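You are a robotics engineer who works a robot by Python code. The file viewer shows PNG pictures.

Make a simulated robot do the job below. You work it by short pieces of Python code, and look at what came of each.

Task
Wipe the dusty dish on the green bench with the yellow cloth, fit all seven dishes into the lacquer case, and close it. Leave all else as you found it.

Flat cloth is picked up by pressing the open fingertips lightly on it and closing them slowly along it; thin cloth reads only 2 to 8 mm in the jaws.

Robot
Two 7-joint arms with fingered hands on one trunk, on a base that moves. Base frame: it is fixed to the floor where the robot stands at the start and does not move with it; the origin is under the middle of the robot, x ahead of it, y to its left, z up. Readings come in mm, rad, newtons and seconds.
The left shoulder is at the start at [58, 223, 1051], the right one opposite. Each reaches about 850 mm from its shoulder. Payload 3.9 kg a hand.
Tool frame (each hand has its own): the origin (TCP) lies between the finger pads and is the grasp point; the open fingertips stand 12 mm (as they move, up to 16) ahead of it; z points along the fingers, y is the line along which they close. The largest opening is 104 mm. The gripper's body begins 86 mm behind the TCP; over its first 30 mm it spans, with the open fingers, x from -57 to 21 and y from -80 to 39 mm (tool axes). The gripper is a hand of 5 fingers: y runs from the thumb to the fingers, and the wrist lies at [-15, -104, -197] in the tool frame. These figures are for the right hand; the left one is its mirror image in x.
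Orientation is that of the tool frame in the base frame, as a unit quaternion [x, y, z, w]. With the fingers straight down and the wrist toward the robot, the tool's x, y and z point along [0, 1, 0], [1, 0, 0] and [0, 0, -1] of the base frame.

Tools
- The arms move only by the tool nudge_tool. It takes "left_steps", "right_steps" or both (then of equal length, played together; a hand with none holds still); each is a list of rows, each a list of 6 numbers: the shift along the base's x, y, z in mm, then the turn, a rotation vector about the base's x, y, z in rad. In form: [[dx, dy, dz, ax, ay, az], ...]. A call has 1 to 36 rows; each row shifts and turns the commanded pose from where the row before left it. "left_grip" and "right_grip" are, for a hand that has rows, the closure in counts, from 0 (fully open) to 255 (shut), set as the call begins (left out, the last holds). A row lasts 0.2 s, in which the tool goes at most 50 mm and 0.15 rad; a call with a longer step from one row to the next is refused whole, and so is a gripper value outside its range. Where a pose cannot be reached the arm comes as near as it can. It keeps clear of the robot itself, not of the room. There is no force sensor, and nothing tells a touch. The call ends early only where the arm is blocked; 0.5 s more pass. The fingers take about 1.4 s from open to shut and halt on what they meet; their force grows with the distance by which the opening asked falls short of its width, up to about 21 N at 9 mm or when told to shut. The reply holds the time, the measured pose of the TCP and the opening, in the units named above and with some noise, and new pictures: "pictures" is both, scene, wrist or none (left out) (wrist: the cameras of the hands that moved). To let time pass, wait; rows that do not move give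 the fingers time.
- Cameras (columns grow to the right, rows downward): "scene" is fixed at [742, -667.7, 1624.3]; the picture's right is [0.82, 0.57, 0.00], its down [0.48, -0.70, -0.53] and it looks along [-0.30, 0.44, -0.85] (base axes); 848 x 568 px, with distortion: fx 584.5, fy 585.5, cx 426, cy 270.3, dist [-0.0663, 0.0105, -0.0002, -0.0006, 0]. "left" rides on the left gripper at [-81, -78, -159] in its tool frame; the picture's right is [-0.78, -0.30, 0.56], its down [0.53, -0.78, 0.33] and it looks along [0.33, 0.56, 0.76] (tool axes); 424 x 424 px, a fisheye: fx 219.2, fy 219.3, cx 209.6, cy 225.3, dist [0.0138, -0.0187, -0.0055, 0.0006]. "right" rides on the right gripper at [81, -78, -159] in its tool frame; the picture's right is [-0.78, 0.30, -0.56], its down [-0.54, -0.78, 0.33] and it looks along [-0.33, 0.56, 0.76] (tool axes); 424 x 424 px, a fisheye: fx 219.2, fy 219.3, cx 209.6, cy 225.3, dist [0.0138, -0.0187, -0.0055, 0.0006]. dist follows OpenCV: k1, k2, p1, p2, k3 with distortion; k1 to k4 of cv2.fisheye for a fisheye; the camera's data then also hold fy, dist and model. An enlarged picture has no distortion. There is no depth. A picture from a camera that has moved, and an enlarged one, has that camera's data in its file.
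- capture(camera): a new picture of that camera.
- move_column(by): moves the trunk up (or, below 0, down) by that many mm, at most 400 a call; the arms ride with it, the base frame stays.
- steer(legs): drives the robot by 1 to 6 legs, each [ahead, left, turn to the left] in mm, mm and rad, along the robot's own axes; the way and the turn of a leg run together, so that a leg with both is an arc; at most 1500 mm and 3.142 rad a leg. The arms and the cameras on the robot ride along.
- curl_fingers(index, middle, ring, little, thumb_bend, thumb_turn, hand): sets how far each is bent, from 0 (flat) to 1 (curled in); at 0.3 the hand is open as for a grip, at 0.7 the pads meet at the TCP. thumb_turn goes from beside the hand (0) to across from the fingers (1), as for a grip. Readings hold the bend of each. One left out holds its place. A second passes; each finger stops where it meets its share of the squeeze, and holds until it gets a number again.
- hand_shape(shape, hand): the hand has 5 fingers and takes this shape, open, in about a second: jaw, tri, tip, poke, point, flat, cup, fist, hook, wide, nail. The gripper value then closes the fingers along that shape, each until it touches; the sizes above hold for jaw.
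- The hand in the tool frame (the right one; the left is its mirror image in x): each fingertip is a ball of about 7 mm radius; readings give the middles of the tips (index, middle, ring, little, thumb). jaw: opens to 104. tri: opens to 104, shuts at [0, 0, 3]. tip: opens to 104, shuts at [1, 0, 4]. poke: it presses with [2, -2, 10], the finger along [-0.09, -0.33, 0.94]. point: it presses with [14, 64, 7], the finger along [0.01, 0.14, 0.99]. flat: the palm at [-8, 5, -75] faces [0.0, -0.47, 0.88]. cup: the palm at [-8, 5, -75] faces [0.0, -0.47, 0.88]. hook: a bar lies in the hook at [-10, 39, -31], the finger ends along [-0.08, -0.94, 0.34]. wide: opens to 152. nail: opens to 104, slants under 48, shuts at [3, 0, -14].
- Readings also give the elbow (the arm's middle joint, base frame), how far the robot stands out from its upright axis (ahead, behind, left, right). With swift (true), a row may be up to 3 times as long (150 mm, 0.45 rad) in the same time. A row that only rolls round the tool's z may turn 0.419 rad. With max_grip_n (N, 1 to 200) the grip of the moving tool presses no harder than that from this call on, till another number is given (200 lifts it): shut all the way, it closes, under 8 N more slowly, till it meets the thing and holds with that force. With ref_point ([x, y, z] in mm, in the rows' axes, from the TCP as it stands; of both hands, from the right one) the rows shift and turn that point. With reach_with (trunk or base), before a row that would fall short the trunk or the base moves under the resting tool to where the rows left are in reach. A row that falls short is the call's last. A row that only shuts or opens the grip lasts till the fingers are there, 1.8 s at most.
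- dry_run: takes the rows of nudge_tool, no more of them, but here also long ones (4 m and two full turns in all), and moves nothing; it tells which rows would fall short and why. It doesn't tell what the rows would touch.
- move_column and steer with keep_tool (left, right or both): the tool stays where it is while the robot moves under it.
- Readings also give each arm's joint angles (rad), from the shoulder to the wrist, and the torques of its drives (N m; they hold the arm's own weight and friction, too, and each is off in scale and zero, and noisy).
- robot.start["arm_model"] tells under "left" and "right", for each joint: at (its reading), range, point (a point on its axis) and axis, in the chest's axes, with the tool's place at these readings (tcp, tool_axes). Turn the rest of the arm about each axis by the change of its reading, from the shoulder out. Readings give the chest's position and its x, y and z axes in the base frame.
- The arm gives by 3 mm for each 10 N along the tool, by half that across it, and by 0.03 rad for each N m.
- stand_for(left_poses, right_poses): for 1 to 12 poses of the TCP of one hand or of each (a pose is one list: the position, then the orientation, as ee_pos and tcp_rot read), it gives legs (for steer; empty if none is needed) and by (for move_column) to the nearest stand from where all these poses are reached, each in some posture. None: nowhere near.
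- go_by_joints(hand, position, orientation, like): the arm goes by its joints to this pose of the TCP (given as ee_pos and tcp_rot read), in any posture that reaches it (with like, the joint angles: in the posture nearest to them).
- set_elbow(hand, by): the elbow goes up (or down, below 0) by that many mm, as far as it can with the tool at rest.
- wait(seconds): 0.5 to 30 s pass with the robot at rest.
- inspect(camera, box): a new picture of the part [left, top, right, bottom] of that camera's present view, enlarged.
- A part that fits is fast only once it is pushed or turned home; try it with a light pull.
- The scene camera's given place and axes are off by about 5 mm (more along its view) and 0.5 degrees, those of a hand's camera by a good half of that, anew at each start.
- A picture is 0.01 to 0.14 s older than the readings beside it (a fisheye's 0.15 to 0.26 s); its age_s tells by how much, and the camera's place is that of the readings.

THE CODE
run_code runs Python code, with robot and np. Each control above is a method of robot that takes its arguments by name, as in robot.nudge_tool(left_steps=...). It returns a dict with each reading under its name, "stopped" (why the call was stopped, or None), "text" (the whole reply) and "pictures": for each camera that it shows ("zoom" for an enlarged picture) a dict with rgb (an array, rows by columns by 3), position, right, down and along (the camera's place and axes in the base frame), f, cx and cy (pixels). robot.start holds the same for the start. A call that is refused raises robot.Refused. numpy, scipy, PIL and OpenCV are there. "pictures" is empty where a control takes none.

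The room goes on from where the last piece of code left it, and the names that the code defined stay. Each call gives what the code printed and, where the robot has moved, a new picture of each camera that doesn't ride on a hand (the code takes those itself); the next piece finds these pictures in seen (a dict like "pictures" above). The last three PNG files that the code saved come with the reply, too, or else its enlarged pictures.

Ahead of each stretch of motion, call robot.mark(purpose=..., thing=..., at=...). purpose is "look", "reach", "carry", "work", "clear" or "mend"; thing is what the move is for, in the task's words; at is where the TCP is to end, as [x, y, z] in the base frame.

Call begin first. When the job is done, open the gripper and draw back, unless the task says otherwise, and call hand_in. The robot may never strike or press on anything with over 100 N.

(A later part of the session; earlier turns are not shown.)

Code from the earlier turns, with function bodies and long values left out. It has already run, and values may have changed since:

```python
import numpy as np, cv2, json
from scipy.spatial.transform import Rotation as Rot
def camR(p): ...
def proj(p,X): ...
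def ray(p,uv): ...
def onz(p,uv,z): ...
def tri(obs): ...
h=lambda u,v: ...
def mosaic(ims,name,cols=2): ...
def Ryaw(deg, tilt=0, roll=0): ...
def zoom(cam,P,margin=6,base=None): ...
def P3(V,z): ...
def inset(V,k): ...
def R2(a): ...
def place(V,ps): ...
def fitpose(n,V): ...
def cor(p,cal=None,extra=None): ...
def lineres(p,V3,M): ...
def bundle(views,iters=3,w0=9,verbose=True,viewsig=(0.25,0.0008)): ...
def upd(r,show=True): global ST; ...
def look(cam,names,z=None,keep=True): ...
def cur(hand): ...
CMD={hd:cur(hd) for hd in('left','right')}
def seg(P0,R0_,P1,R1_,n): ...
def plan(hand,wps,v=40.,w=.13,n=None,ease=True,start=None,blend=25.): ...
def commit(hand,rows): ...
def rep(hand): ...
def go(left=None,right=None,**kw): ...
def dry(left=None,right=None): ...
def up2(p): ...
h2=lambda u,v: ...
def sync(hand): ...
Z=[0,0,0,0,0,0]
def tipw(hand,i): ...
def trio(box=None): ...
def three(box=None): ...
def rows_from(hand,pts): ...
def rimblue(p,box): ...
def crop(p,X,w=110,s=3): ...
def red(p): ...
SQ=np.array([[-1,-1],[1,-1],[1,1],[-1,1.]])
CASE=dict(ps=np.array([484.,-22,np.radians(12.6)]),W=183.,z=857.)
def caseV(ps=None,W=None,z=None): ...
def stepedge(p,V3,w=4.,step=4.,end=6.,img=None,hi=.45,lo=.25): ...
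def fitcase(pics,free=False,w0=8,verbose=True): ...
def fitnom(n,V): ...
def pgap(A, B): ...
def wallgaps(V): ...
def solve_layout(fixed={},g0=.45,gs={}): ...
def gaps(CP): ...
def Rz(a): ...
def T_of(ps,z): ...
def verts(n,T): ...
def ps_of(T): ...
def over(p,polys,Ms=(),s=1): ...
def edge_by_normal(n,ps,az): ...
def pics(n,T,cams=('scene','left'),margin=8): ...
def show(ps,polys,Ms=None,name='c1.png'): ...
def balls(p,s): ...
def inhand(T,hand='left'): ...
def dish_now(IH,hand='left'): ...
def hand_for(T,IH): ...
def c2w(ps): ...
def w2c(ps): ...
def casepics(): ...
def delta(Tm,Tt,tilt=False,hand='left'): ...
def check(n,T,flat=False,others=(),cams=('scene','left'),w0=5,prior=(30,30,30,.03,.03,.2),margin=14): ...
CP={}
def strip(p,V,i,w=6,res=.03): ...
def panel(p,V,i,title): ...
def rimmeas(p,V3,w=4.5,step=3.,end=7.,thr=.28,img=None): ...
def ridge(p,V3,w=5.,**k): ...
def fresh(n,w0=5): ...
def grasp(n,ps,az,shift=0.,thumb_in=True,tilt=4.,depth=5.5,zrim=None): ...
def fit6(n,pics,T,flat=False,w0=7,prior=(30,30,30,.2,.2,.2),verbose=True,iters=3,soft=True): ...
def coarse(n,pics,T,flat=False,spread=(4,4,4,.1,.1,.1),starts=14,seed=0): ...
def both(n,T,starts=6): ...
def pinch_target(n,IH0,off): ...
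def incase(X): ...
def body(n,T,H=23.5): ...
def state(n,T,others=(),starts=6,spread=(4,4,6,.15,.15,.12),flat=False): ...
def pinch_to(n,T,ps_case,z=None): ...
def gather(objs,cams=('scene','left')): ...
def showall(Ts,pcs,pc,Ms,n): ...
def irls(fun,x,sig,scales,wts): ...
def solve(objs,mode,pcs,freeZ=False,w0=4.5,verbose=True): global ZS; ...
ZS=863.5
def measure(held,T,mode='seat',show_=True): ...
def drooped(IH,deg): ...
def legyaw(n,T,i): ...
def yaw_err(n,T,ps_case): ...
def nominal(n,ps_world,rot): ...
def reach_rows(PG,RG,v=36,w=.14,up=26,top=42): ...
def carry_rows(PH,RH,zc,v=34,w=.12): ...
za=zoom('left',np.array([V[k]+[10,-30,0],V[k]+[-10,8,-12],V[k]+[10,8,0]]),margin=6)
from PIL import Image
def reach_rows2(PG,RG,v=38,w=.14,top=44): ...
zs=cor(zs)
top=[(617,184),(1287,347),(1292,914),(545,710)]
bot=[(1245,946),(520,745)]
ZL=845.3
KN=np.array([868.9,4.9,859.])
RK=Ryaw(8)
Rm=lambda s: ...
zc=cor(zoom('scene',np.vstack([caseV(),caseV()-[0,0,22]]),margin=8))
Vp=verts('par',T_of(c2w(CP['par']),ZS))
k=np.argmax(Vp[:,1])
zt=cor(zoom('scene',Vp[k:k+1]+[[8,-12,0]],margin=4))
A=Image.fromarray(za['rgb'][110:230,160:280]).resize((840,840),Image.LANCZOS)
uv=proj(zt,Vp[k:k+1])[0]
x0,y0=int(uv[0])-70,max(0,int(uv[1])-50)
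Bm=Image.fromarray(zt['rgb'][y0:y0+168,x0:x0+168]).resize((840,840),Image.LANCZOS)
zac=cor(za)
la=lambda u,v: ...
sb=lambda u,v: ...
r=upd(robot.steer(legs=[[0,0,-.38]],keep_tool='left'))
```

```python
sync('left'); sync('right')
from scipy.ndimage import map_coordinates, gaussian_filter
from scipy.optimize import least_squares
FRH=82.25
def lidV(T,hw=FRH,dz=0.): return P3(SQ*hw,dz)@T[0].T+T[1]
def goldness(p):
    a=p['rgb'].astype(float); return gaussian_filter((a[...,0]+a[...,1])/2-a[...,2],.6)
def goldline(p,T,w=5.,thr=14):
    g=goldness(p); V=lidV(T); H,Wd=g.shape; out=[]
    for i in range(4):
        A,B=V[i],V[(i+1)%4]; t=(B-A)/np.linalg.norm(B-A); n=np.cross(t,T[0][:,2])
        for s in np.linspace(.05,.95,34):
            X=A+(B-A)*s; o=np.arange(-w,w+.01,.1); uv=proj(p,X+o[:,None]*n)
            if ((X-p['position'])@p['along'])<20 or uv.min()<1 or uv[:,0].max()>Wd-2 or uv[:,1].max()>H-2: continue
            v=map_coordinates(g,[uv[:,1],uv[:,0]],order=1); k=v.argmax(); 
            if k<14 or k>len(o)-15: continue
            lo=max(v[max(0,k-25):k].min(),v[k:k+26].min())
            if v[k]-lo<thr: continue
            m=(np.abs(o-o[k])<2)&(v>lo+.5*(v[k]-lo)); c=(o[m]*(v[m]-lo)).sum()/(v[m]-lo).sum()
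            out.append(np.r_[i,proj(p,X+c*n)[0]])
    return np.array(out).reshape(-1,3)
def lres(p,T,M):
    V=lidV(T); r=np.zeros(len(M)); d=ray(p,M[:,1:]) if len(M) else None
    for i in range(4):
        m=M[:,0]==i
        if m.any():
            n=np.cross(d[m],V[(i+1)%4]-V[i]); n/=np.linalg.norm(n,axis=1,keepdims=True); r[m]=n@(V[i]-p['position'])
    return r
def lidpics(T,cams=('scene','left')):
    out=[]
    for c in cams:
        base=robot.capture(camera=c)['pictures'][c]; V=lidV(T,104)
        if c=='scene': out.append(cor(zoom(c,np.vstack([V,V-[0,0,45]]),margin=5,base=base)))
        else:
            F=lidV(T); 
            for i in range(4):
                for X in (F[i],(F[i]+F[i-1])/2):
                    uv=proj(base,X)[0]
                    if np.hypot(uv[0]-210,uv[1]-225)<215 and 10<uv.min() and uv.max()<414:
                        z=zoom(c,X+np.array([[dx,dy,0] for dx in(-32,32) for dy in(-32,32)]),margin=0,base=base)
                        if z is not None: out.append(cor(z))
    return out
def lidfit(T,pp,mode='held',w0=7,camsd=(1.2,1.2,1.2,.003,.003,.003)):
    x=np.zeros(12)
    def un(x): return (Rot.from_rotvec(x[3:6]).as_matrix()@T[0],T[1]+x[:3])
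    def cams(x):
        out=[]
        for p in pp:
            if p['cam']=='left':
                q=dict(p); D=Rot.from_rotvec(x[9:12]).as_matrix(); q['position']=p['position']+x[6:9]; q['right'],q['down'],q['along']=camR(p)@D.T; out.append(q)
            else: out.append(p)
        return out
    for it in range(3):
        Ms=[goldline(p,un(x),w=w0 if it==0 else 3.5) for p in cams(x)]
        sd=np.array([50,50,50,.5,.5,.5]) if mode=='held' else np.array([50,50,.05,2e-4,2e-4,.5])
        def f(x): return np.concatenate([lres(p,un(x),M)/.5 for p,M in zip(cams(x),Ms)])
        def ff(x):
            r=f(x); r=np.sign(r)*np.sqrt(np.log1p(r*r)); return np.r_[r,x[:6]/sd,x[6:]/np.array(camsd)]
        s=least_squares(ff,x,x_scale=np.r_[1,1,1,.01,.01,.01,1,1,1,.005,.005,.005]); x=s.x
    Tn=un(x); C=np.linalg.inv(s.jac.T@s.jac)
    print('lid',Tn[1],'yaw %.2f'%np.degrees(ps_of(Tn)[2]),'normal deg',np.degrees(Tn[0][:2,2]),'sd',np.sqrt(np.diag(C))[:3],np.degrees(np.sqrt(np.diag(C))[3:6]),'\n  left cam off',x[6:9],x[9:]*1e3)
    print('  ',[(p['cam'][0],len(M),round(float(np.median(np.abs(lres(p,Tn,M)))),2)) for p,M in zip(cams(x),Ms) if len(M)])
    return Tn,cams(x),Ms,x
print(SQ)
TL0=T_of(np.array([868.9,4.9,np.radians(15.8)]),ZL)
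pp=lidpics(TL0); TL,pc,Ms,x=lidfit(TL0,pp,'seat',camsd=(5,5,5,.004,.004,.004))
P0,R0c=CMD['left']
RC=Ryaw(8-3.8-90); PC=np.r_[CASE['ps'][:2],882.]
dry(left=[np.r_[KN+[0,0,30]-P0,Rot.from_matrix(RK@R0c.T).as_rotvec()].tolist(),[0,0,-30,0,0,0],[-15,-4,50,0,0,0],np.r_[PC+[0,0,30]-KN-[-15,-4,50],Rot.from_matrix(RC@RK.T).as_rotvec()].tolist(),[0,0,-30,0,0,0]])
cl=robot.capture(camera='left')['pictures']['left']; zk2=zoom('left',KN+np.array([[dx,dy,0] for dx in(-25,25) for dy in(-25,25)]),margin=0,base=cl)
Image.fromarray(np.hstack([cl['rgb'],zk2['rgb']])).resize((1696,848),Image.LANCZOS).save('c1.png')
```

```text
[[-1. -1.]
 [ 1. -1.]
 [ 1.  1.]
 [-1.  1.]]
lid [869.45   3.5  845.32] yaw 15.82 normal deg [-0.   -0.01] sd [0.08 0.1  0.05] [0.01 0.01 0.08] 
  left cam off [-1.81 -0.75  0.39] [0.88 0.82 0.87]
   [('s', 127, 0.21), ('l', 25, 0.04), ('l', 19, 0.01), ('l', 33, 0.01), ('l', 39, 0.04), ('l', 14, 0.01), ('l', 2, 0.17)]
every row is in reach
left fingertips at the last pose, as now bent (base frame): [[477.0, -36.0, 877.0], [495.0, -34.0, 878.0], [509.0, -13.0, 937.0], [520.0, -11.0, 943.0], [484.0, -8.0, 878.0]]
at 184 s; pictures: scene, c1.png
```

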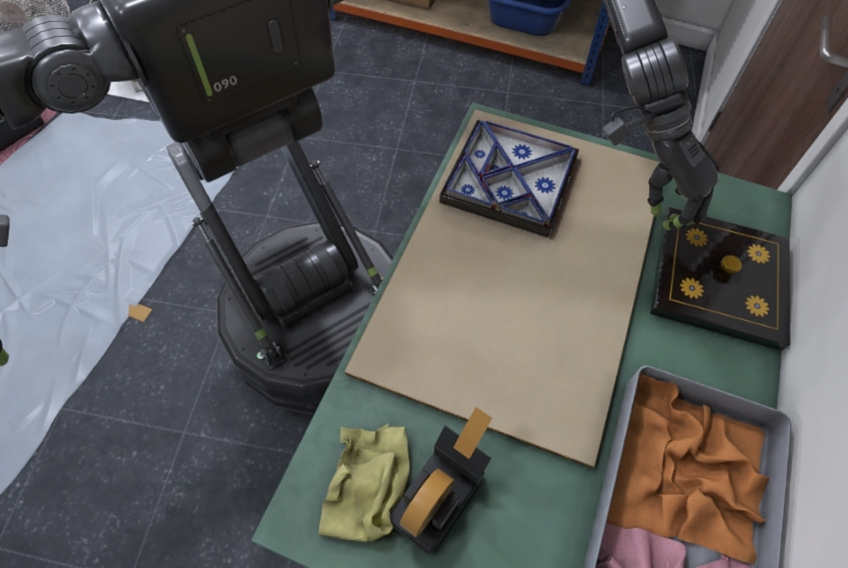

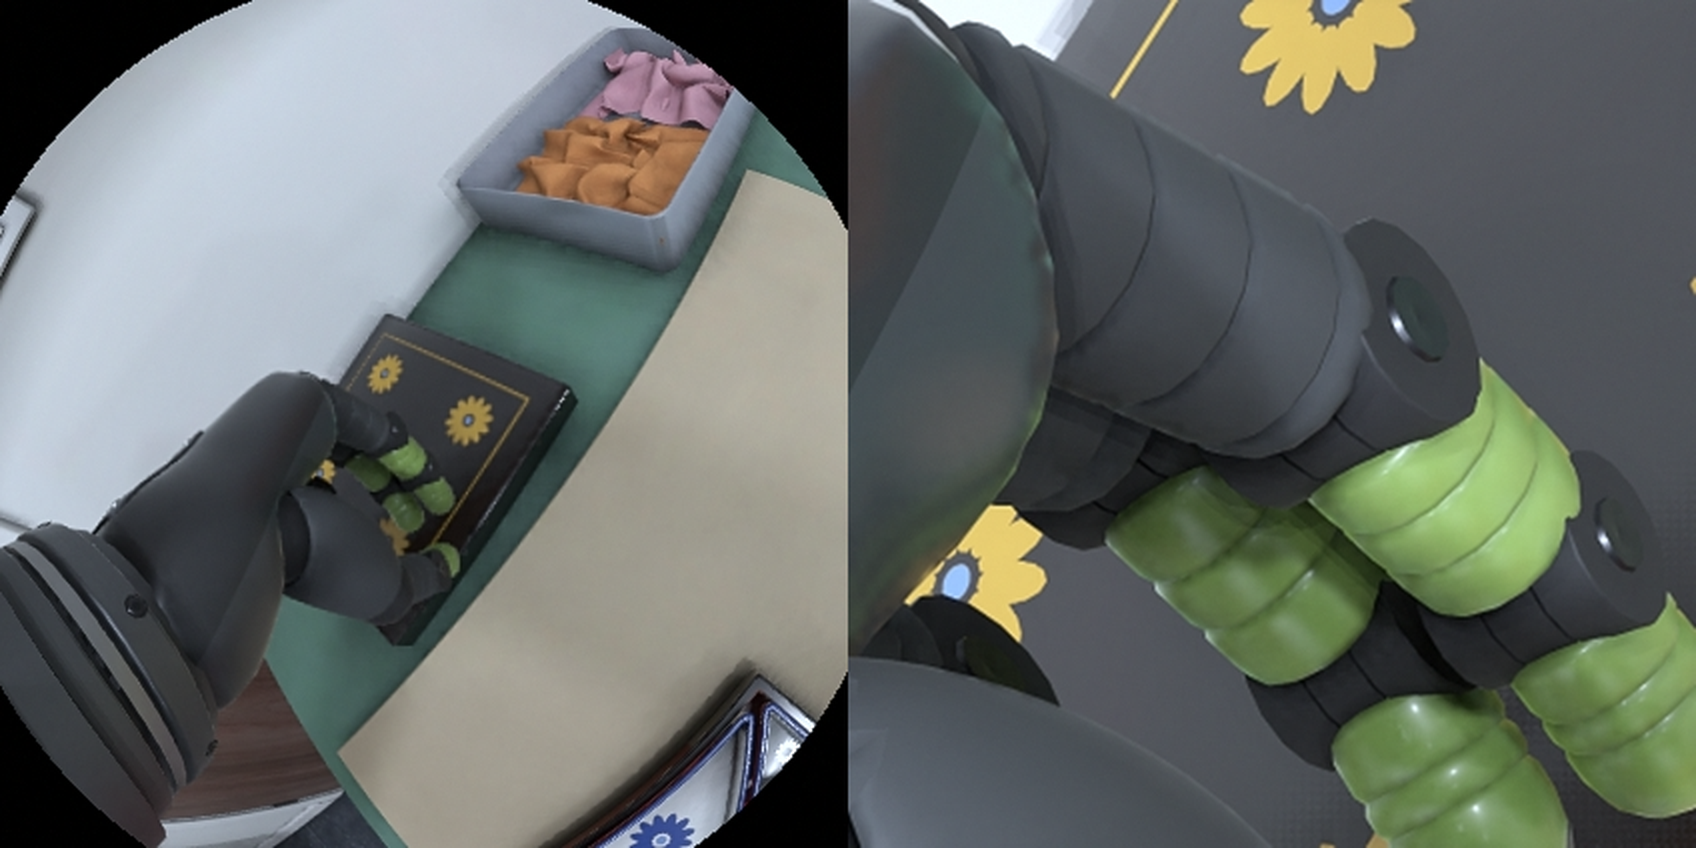

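```python
KN=np.r_[TL[1][:2]+[1.3,.5],859.]
P0,R0c=CMD['left']
rows=plan('left',[(KN+[-22,-5,50],Ryaw(6)),(KN+[0,0,32],RK)],v=36,w=.13)+[[0,0,-13,0,0,0],[0,0,-9,0,0,0],[0,0,-4,0,0,0]]
robot.mark(purpose='reach',thing='knob of the lacquer lid',at=KN.tolist())
r=go(left=rows,left_grip=135,max_grip_n=14)
pp=lidpics(TL); TL,pc,Ms,x=lidfit(TL,pp,'seat',camsd=(5,5,5,.004,.004,.004))
box=KN+np.array([[dx,dy,0] for dx in(-38,38) for dy in(-30,30)])
z1=zoom('scene',box,margin=0); z2=zoom('left',box,margin=0)
mosaic([z1['rgb'],cv2.resize(z2['rgb'],None,fx=2,fy=2,interpolation=cv2.INTER_CUBIC)],'c1.png')
print(cur('left')[0]+x[6:9]-TL[1])
```

```text
left t 186.9 pos [870.3   3.3 865.9] err [-0.45 -0.7   0.9 ] rot err mrad [ 1.51 -1.31  3.29] yaw 8.2 open 48.3 elbow [483.8, 84.3, 1144.7]
   tips [[-9.6, 30.4, 3.9], [9.1, 31.6, 3.9], [25.0, -6.8, -55.5], [36.4, -8.1, -61.8], [0.1, -32.8, 3.3]] q [1.702, 0.726, -2.096, 0.773, 1.52, -0.74, 0.745] tau [19.82, -0.91, 2.23, -2.69, -0.42, 0.35, 0.12]
["left joints allow a turn about the tool's z of: [0.698, -0.698]"]
lid [869.42   3.31 845.33] yaw 15.81 normal deg [-0.   -0.01] sd [0.08 0.11 0.05] [0.01 0.01 0.08] 
  left cam off [-0.74 -0.9  -2.34] [-0.09  0.2   0.59]
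   [('s', 100, 0.15), ('l', 26, 0.03), ('l', 26, 0.04), ('l', 22, 0.01), ('l', 27, 0.01), ('l', 5, 0.08), ('l', 16, 0.04), ('l', 21, 0.04), ('l', 8, 0.01)]
[ 0.14 -0.91 18.22]
at 187 s; pictures: scene, c1.png
```

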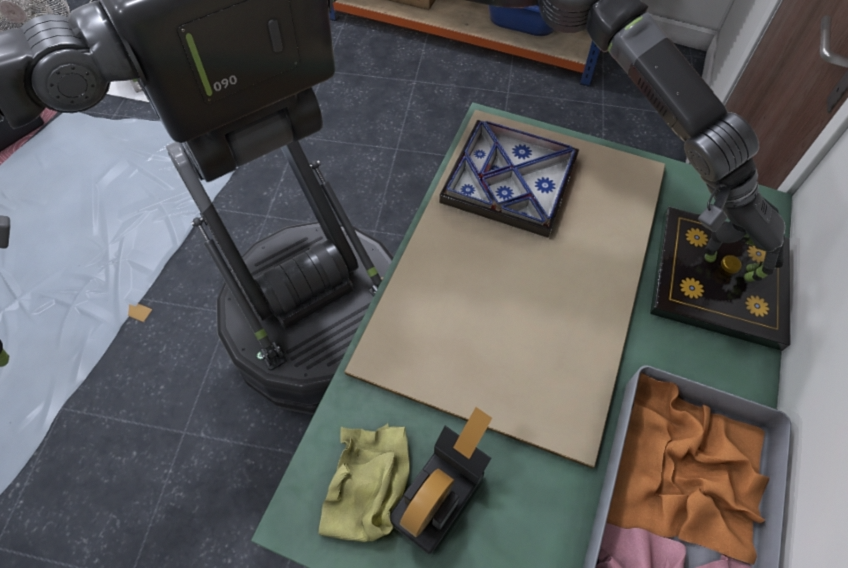

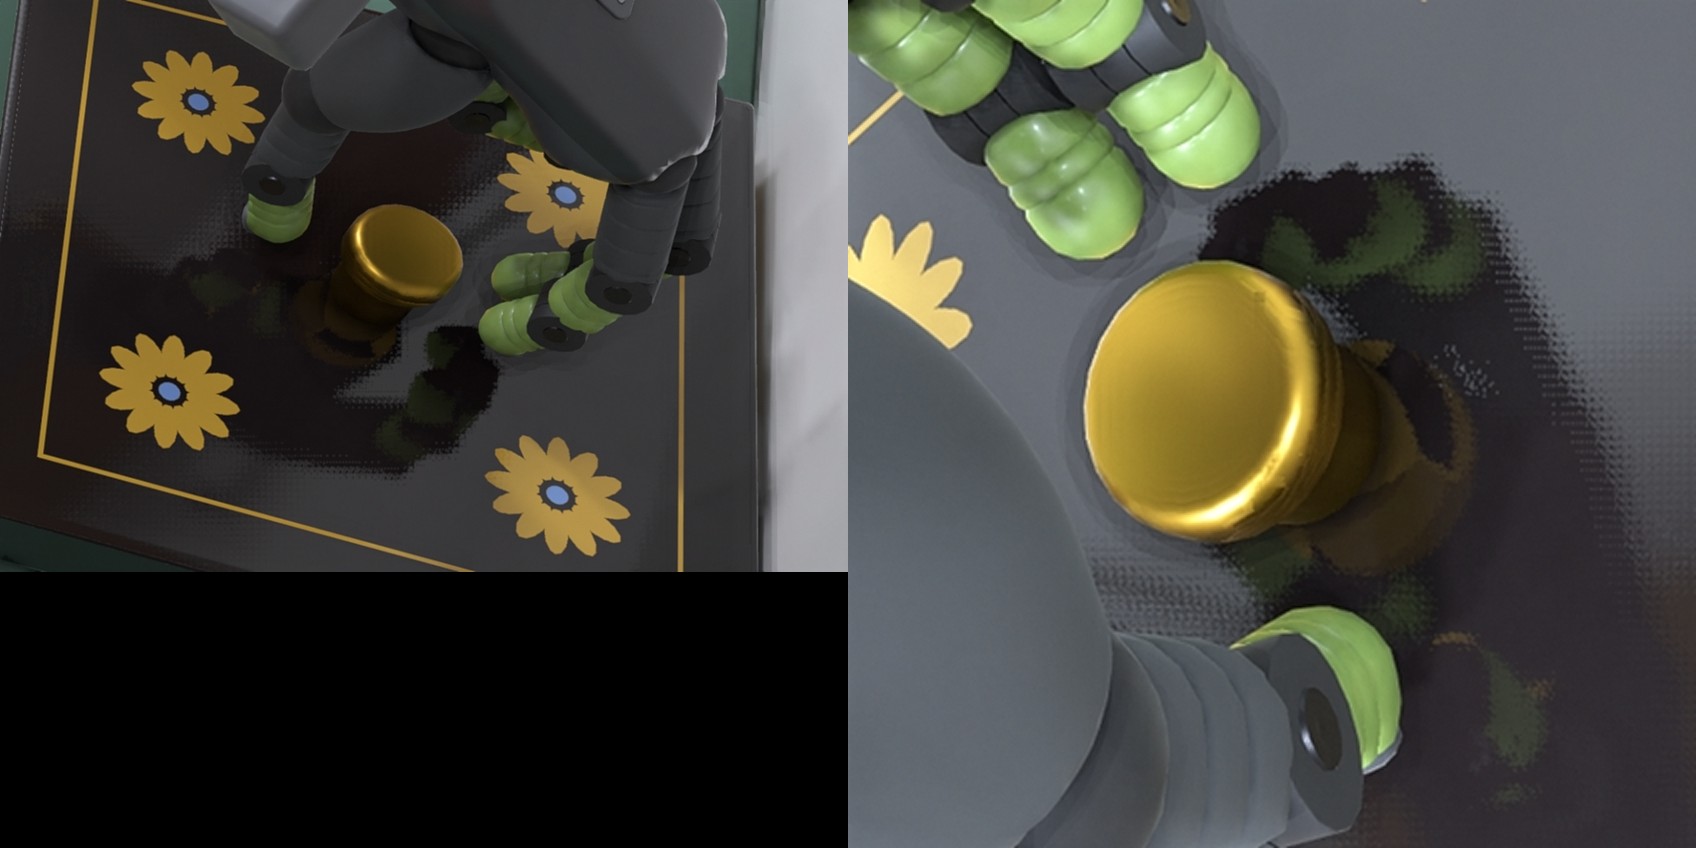

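```python
r=go(left=[[0,.5,-4,0,0,0],[0,.2,-2,0,0,0]])
r=go(left=[Z,Z],left_grip=255,max_grip_n=14)
pp=lidpics(TL); TL2,pc,Ms,x=lidfit(TL,pp,'held',camsd=(2,2,2,.004,.004,.004))
z1=zoom('scene',box,margin=0); z2=zoom('left',box,margin=0)
mosaic([z1['rgb'],cv2.resize(z2['rgb'],None,fx=2,fy=2,interpolation=cv2.INTER_CUBIC)],'c1.png')
print(cur('left')[0]+x[6:9]-TL2[1])
```

```text
left t 187.5 pos [871.5   4.8 859.4] err [0.75 0.1  0.4 ] rot err mrad [ 0.   -0.    3.29] yaw 8.2 open 48.3 elbow [485.0, 84.8, 1139.3]
   tips [[-9.6, 30.4, 3.9], [9.1, 31.6, 3.9], [25.0, -6.8, -55.5], [36.4, -8.1, -61.8], [0.1, -32.8, 3.3]] q [1.686, 0.723, -2.093, 0.763, 1.522, -0.731, 0.742] tau [19.58, -1.22, 2.13, -2.67, -0.32, 0.45, 0.09]
["left joints allow a turn about the tool's z of: [0.524, -0.698]"]
left t 189.9 pos [872.4   3.7 858.2] err [ 1.65 -1.   -0.8 ] rot err mrad [1.31 1.51 3.29] yaw 8.2 open 20.3 elbow [486.6, 86.7, 1142.8]
   tips [[-8.6, 15.3, 3.5], [8.5, 16.4, 3.0], [25.0, -7.0, -63.3], [36.9, -6.5, -68.0], [0.6, -15.8, 1.5]] q [1.686, 0.724, -2.094, 0.766, 1.518, -0.728, 0.747] tau [21.39, -0.8, 2.3, -3.12, -0.42, 0.48, 0.13]
["left joints allow a turn about the tool's z of: [0.524, -0.698]"]
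lid [871.11   2.63 849.44] yaw 15.12 normal deg [1.17 0.24] sd [0.14 0.68 0.78] [0.16 0.12 0.08] 
  left cam off [-1.08 -2.22  1.01] [0.3  2.08 1.51]
   [('s', 107, 0.04), ('l', 25, 0.04), ('l', 26, 0.04), ('l', 22, 0.03), ('l', 29, 0.02), ('l', 5, 0.06), ('l', 14, 0.07), ('l', 21, 0.03), ('l', 10, 0.03)]
[ 0.21 -1.15  9.77]
at 190 s; pictures: scene, c1.png
```

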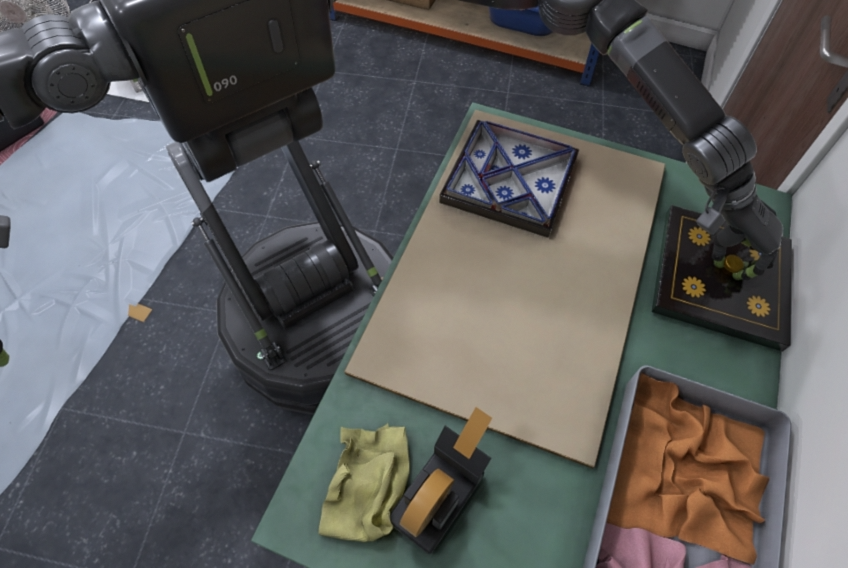

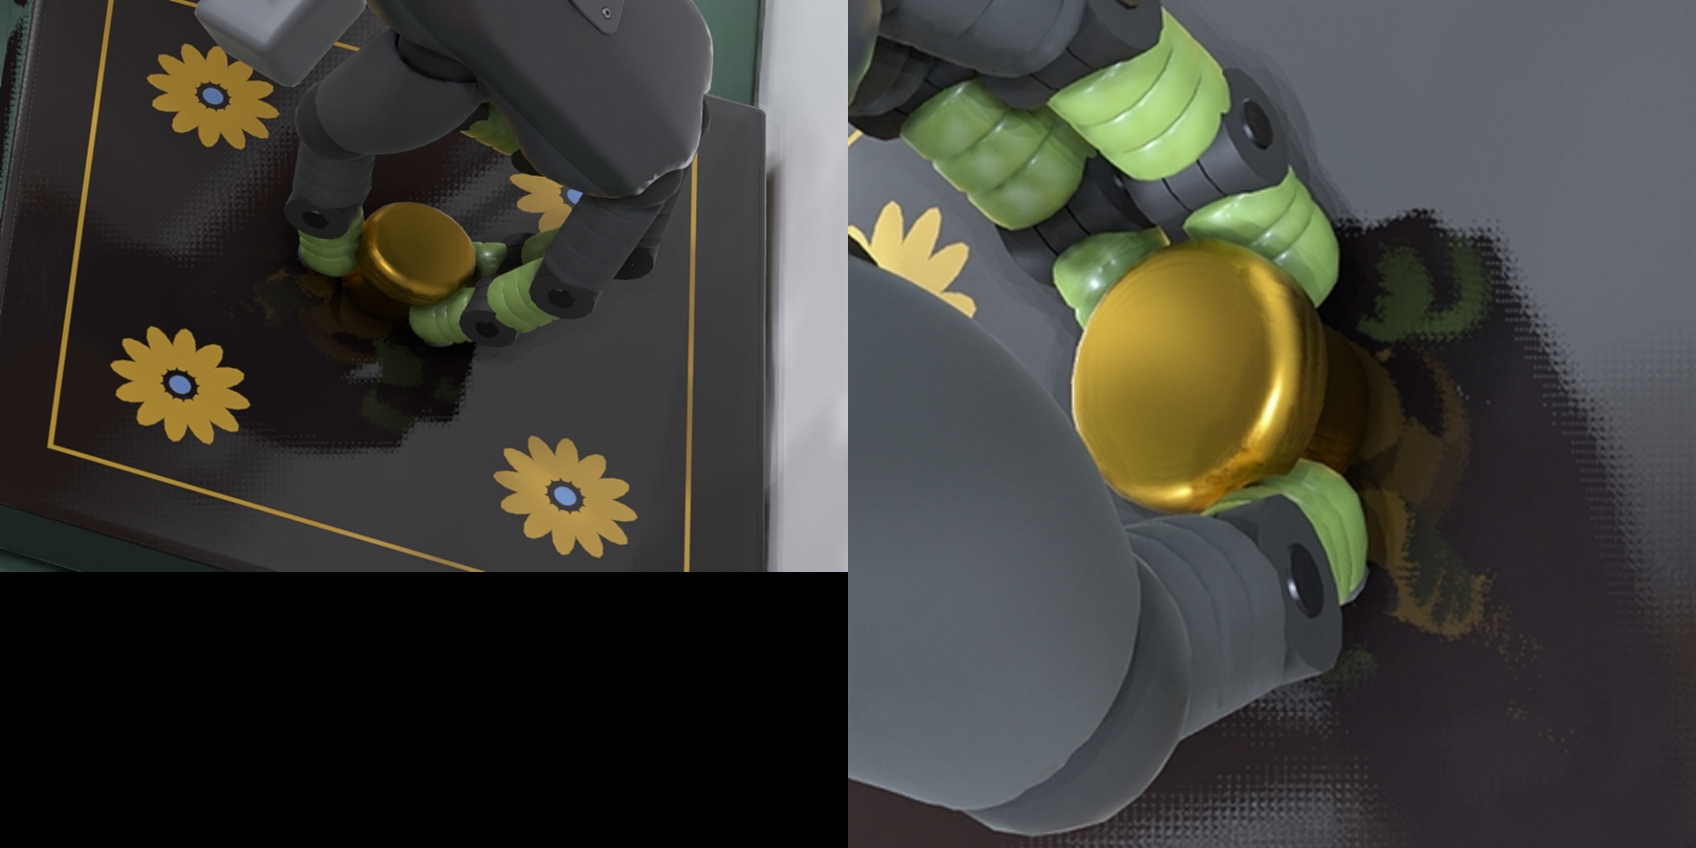

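```python
IHL=inhand(TL2)
CY=np.radians(12.05); CXY=np.array([485.25,-20.25])
TLt=lambda z: T_of(np.r_[CXY,CY-np.pi/2],z)
P0,R0c=CMD['left']
RH=Rz(CY-np.pi/2-ps_of(TL2)[2])@R0c; PH=TLt(899.)[1]-RH@IHL[1]
rv=Rot.from_matrix(RH@R0c.T).as_rotvec(); Rm=lambda s: Rot.from_rotvec(rv*s).as_matrix()@R0c
u=(PH-P0)*[1,1,0]; u/=np.linalg.norm(u)
pre=[[-3,-.8,7,0,0,0],[-7,-1.8,15,0,0,0]]; S=P0+np.sum(pre,0)[:3]
rows=pre+plan('left',[(np.r_[(P0+u*55)[:2],925],Rm(.05)),(np.r_[(PH-u*30)[:2],925],Rm(.96)),(PH,RH)],v=30,w=.115,start=(S,R0c))+[Z]
print(len(rows),np.abs(np.array(rows)).max(0)); dry(left=rows)
robot.mark(purpose='carry',thing='lacquer lid onto the case',at=(PH+[0,0,-30]).tolist())
r=go(left=rows)
Tn=dish_now(IHL); print('expected',Tn[1],np.degrees(ps_of(Tn)[2]))
pp=lidpics(Tn); TL3,pc,Ms,x=lidfit(Tn,pp,'held',w0=12)
Image.fromarray(over(pp[0],[lidV(TL3),caseV(W=194)],s=2)).save('c1.png')
```

```text
21 [23.94  1.8  19.83  0.    0.    0.11]
every row is in reach
left fingertips at the last pose, as now bent (base frame): [[479.0, -39.0, 904.0], [497.0, -38.0, 904.0], [511.0, -14.0, 970.0], [522.0, -13.0, 975.0], [485.0, -8.0, 905.0]]
left t 194.5 pos [484.6 -22.  909.3] err [-1.66 -0.41  1.54] rot err mrad [ 2.08 -1.91  4.01] yaw -84.8 open 21.1 elbow [280.3, 300.1, 1125.6]
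   tips [[-8.6, 15.3, 3.5], [9.6, 16.0, 2.7], [25.2, -3.9, -65.2], [37.5, -6.4, -72.1], [1.1, -14.4, 1.9]] q [1.943, 1.676, -1.948, 2.161, 1.918, -1.012, -0.738] tau [6.91, -4.0, 3.95, 0.7, 0.73, 0.48, 0.09]
["left joints allow a turn about the tool's z of: [2.967, -0.873]"]
expected [483.6  -20.65 900.54] -77.90803758528622
lid [485.25 -26.21 901.47] yaw -77.60 normal deg [ 1.65 -1.99] sd [0.18 0.45 0.5 ] [0.09 0.13 0.07] 
  left cam off [-0.82 -2.86  1.2 ] [-0.34  0.28  1.56]
   [('s', 116, 0.05), ('l', 26, 0.05), ('l', 27, 0.04), ('l', 22, 0.01), ('l', 29, 0.04), ('l', 5, 0.13), ('l', 15, 0.03), ('l', 21, 0.03), ('l', 10, 0.03)]
at 194 s; pictures: scene, c1.png
```

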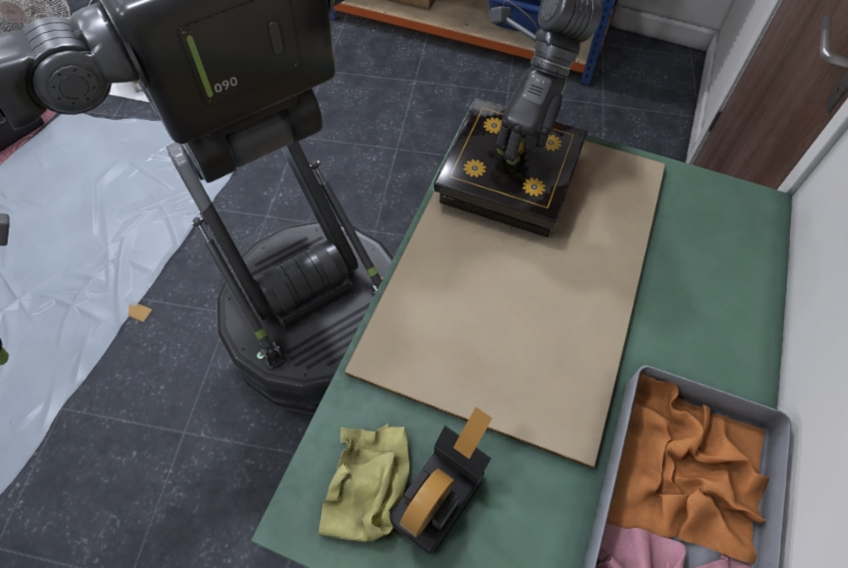

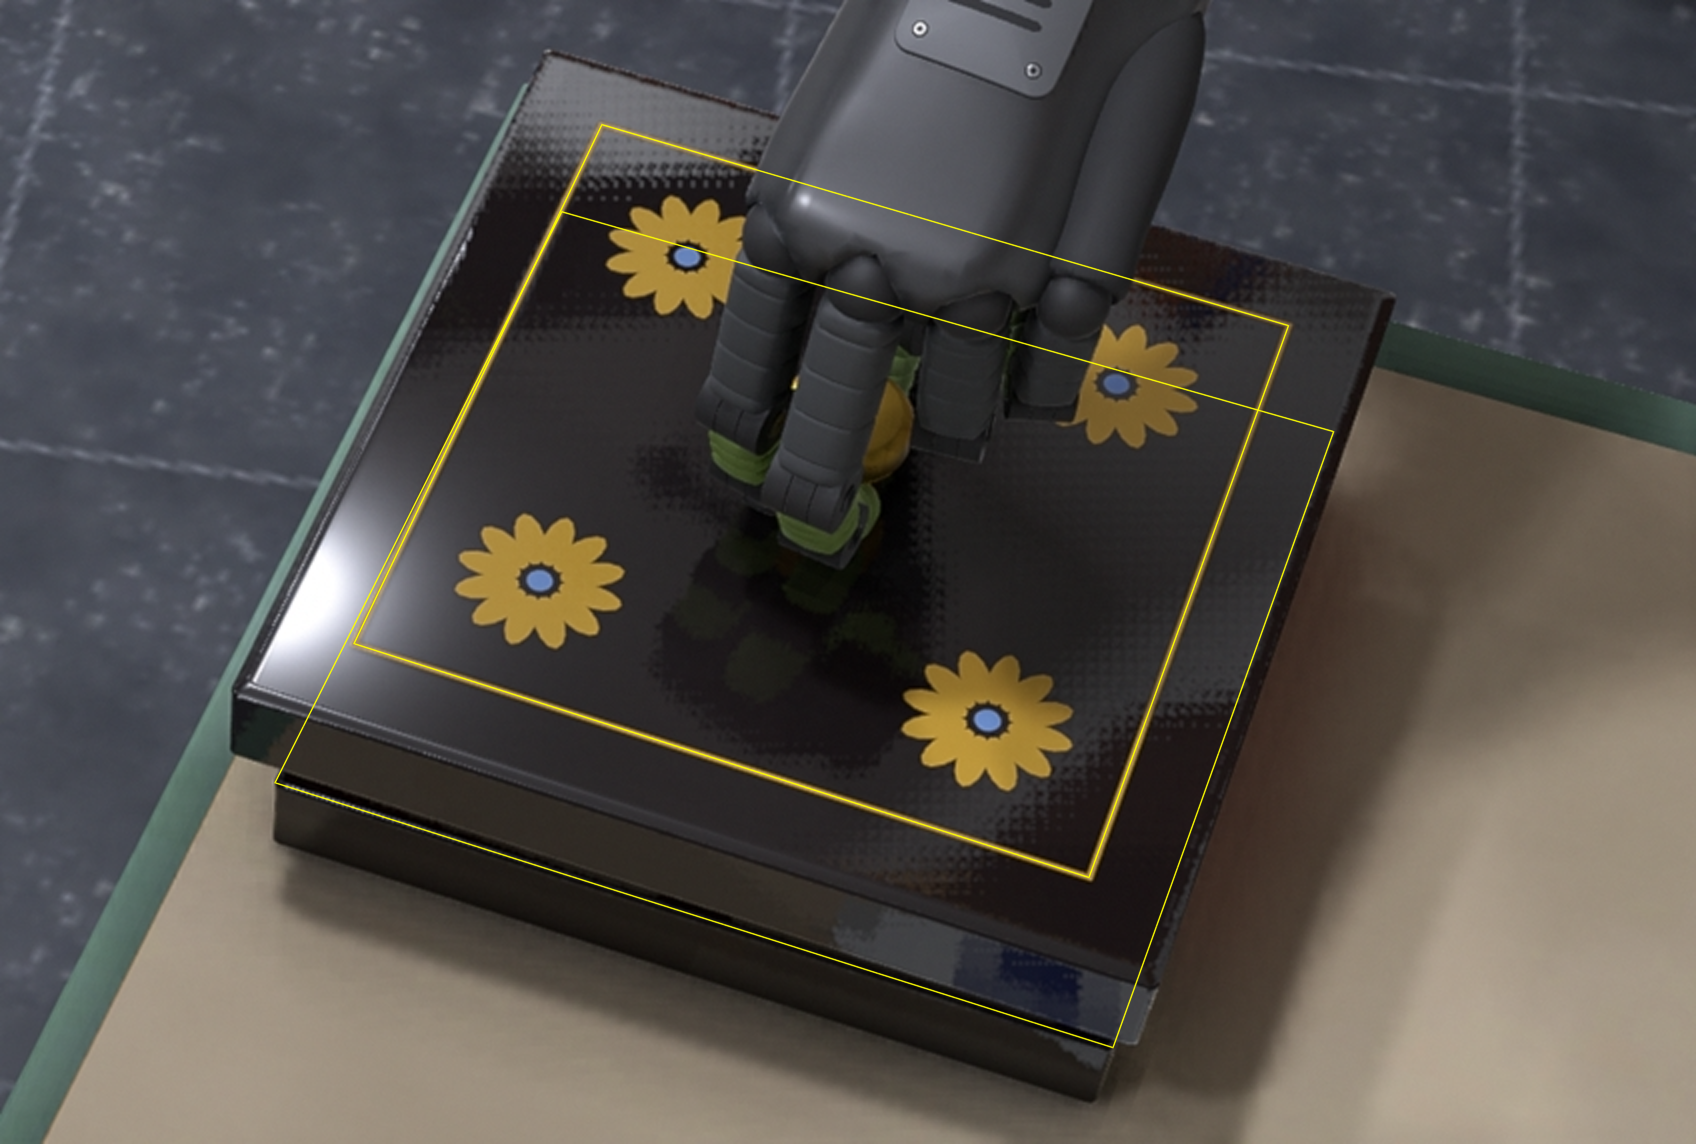

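```python
print(zs['rgb'].shape)
sy=zs['rgb'].shape[0]/1136.; hh=lambda u,v:((u+.5)/2-.5,(v+.5)*sy-.5)
for zt in (845.3,):
    Tt=np.array([onz(zs,hh(*p),zt)[0] for p in top]); print(Tt,[np.linalg.norm(Tt[i]-Tt[i-1]).round(1) for i in range(4)],Tt.mean(0))
B=np.array([onz(zs,hh(*p),823)[0] for p in bot]); print(B,np.linalg.norm(B[0]-B[1]))
M=goldline(zs,TL,w=4)
def f(x):
    global FRH; FRH=x[3]; return lres(zs,T_of(x[:3],845.3),M)
s=least_squares(f,[869.4,3.4,np.radians(15.8),82.3],loss='cauchy',f_scale=.2,x_scale='jac'); print(s.x,np.degrees(s.x[2]),np.median(abs(s.fun))); FRH=s.x[3]
cpts=[(198,698),(1170,1010),(1426,298),(528,43)]
Cc=np.array([w2c(np.r_[onz(zc,hh(*p),855.0)[0][:2],0])[:2] for p in cpts]); print('case outer corners',Cc)
Cb=np.array([w2c(np.r_[onz(zc,hh(*p),835.)[0][:2],0])[:2] for p in [(196,767),(1151,1070)]]); print('bottom',Cb)
TL3,pc,Ms,x=lidfit(TL3,pp,'held',w0=4)
for nm,p,dz in(('nearR top',(233,690),-1.5),('farR top',(1158,992),-1.5),('farL',(1395,298),-1),('nearL',(547,50),-1),('nearR bot',(231,751),-22),('farR bot',(1138,1044),-22)):
    d=ray(pp[0],h(*p))[0]; o=TL3[0].T@(pp[0]['position']-TL3[1]); d=TL3[0].T@d; print(nm,o+d*(dz-o[2])/d[2])
```

```text
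(572, 848, 3)
[[ 742.68   72.19  845.3 ]
 [ 939.92  128.27  845.3 ]
 [ 995.66  -68.09  845.3 ]
 [ 798.53 -123.83  845.3 ]] [np.float64(203.8), np.float64(205.1), np.float64(204.1), np.float64(204.9)] [869.2    2.13 845.3 ]
[[ 994.65  -68.6   823.  ]
 [ 798.61 -123.57  823.  ]] 203.59588358431213
[869.34   3.37   0.28  82.3 ] 15.788666443310746 0.22485779356564117
case outer corners [[-97.06 -95.97]
 [ 96.9  -97.52]
 [ 96.73  96.33]
 [-97.27  96.56]]
bottom [[-96.59 -97.  ]
 [ 96.89 -97.13]]
lid [485.25 -26.21 901.47] yaw -77.60 normal deg [ 1.65 -1.99] sd [0.18 0.45 0.5 ] [0.09 0.13 0.07] 
  left cam off [-0.81 -2.86  1.21] [-0.36  0.29  1.63]
   [('s', 116, 0.05), ('l', 26, 0.05), ('l', 27, 0.04), ('l', 22, 0.0), ('l', 29, 0.04), ('l', 5, 0.12), ('l', 15, 0.03), ('l', 21, 0.03), ('l', 10, 0.03)]
nearR top [ 102.71 -102.21   -1.5 ]
farR top [103.78 103.53  -1.5 ]
farL [-100.39  102.79   -1.  ]
nearL [-100.92 -102.15   -1.  ]
nearR bot [ 103.5  -101.96  -22.  ]
farR bot [103.21 103.31 -22.  ]
at 194 s; pictures: none, as the robot has not moved
```

```python
def lidV(T,hw=None,dz=0.): return P3(SQ*(hw or FRH),dz)@T[0].T+T[1]
s=least_squares(f,[869.4,3.4,np.radians(15.8),82.3],loss='cauchy',f_scale=.2,x_scale='jac'); print(s.x,np.degrees(s.x[2]),np.median(abs(s.fun))); FRH=s.x[3]
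TL3,pc,Ms,x=lidfit(TL3,pp,'held',w0=4)
print(cur('left')[0]+x[6:9]-TL3[1])
```

```text
[869.34   3.65   0.28  82.53] 15.805731435932255 0.06422129057633773
lid [484.55 -24.47 899.51] yaw -77.61 normal deg [ 1.6  -1.97] sd [0.18 0.44 0.5 ] [0.09 0.12 0.07] 
  left cam off [-1.65 -1.03  0.09] [0.62 1.18 1.53]
   [('s', 116, 0.01), ('l', 26, 0.04), ('l', 27, 0.03), ('l', 22, 0.01), ('l', 29, 0.04), ('l', 5, 0.03), ('l', 15, 0.03), ('l', 21, 0.03), ('l', 10, 0.02)]
[-1.61  1.44  9.88]
at 194 s; pictures: none, as the robot has not moved
```

```python
Pa,Ra=delta(TL3,TLt(894.),tilt=True)
rows=plan('left',[(Pa,Ra)],n=2)+[[0,0,-7,0,0,0],[0,0,-5,0,0,0],Z,Z]
r=go(left=rows)
pp=lidpics(TLt(882.)); TL3,pc,Ms,x=lidfit(TLt(882.),pp,'held',w0=6)
print('off',w2c(ps_of(TL3))[:2],np.degrees(ps_of(TL3)[2]-CY+np.pi/2))
Image.fromarray(over(pp[0],[lidV(TL3),caseV(W=194,z=835.)],s=2)).save('c1.png')
```

```text
left t 196.6 pos [487.2 -19.3 890.3] err [ 0.5  -2.27  0.15] rot err mrad [-0.49  4.25  0.31] yaw -85.4 open 18.0 elbow [273.2, 303.9, 1120.5]
   tips [[-8.6, 14.1, 2.8], [10.1, 15.0, 2.3], [25.2, -3.9, -65.2], [37.5, -6.4, -72.1], [0.6, -15.8, 3.0]] q [1.904, 1.696, -1.988, 2.143, 1.932, -0.932, -0.843] tau [6.79, -3.51, 4.01, 2.38, 0.91, 0.86, 0.11]
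["left joints allow a turn about the tool's z of: [2.967, -1.047]"]
lid [487.75 -20.7  879.55] yaw -77.50 normal deg [0.56 0.72] sd [0.18 0.45 0.52] [0.08 0.12 0.07] 
  left cam off [-0.43 -1.01 -0.19] [2.57 2.24 8.14]
   [('s', 116, 0.04), ('l', 26, 0.09), ('l', 28, 0.05), ('l', 21, 0.04), ('l', 28, 0.05), ('l', 5, 0.21), ('l', 15, 0.03), ('l', 20, 0.04), ('l', 10, 0.04)]
off [ 2.41 -1.03] 0.45133360770878767
at 197 s; pictures: scene, c1.png
```

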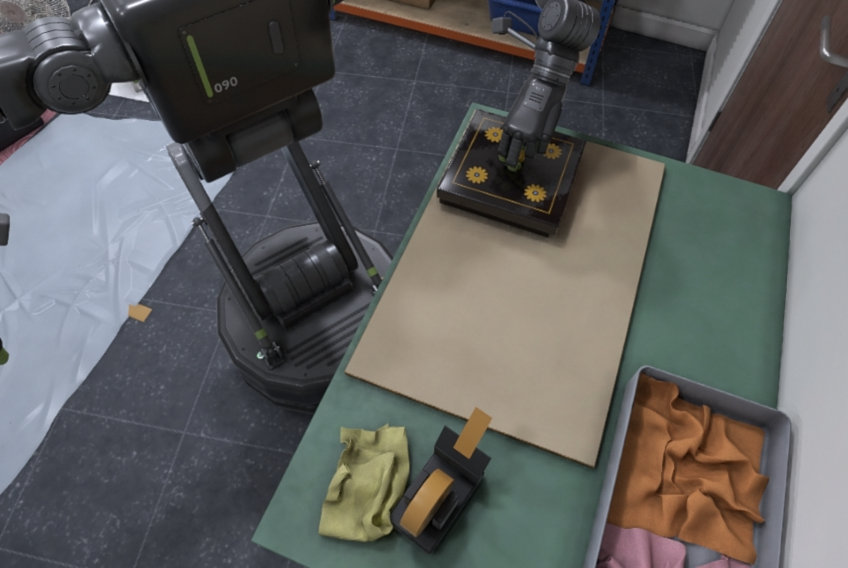

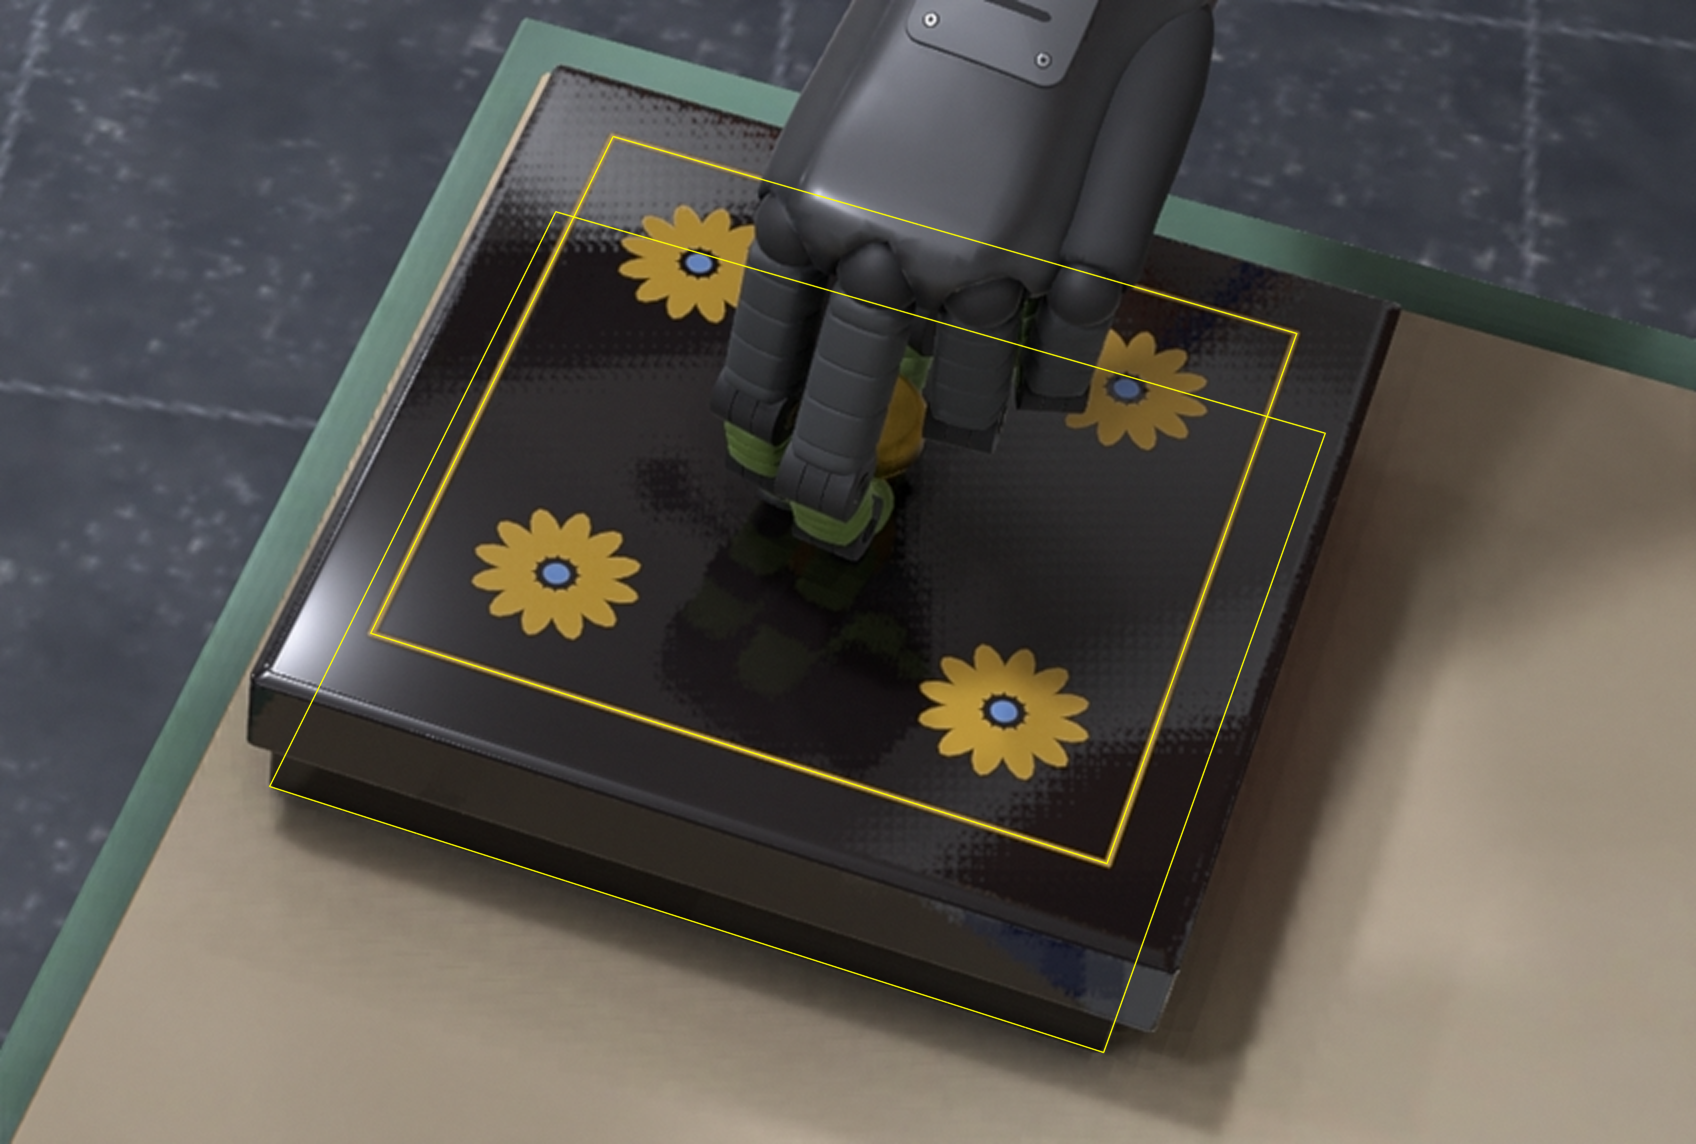

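```python
Pa,Ra=delta(TL3,TLt(879.8),tilt=True)
rows=plan('left',[(Pa,Ra)],n=2)+[[0,0,-2,0,0,0],[0,0,-3,0,0,0],Z]
r=go(left=rows)
pp=lidpics(TLt(875.)); TL3,pc,Ms,x=lidfit(TLt(875.),pp,'held',w0=6)
print('off',w2c(ps_of(TL3))[:2],np.degrees(ps_of(TL3)[2]-CY+np.pi/2))
Image.fromarray(over(pp[0],[lidV(TL3),caseV(W=194,z=835.)],s=2)).save('c1.png')
```

```text
left t 198.1 pos [484.4 -18.9 884.2] err [ 0.29 -2.18 -1.21] rot err mrad [-2.4  -1.65  6.52] yaw -85.6 open 17.9 elbow [272.2, 303.6, 1124.8]
   tips [[-8.6, 14.1, 2.8], [10.1, 15.0, 2.3], [25.2, -3.9, -65.2], [37.5, -6.4, -72.1], [0.5, -15.5, 2.6]] q [1.892, 1.703, -1.99, 2.159, 1.906, -0.916, -0.84] tau [5.71, -3.15, 3.88, 1.61, 0.57, 0.55, 0.14]
["left joints allow a turn about the tool's z of: [2.967, -0.873]"]
lid [485.17 -20.36 875.47] yaw -78.12 normal deg [-0.06  1.05] sd [0.18 0.45 0.52] [0.08 0.12 0.07] 
  left cam off [-0.02 -0.25 -0.5 ] [0.86 0.38 1.34]
   [('s', 116, 0.01), ('l', 28, 0.01), ('l', 27, 0.03), ('l', 23, 0.04), ('l', 28, 0.01), ('l', 5, 0.08), ('l', 14, 0.04), ('l', 21, 0.04), ('l', 10, 0.03)]
off [-0.04 -0.17] -0.16802862121002846
at 198 s; pictures: scene, c1.png
```

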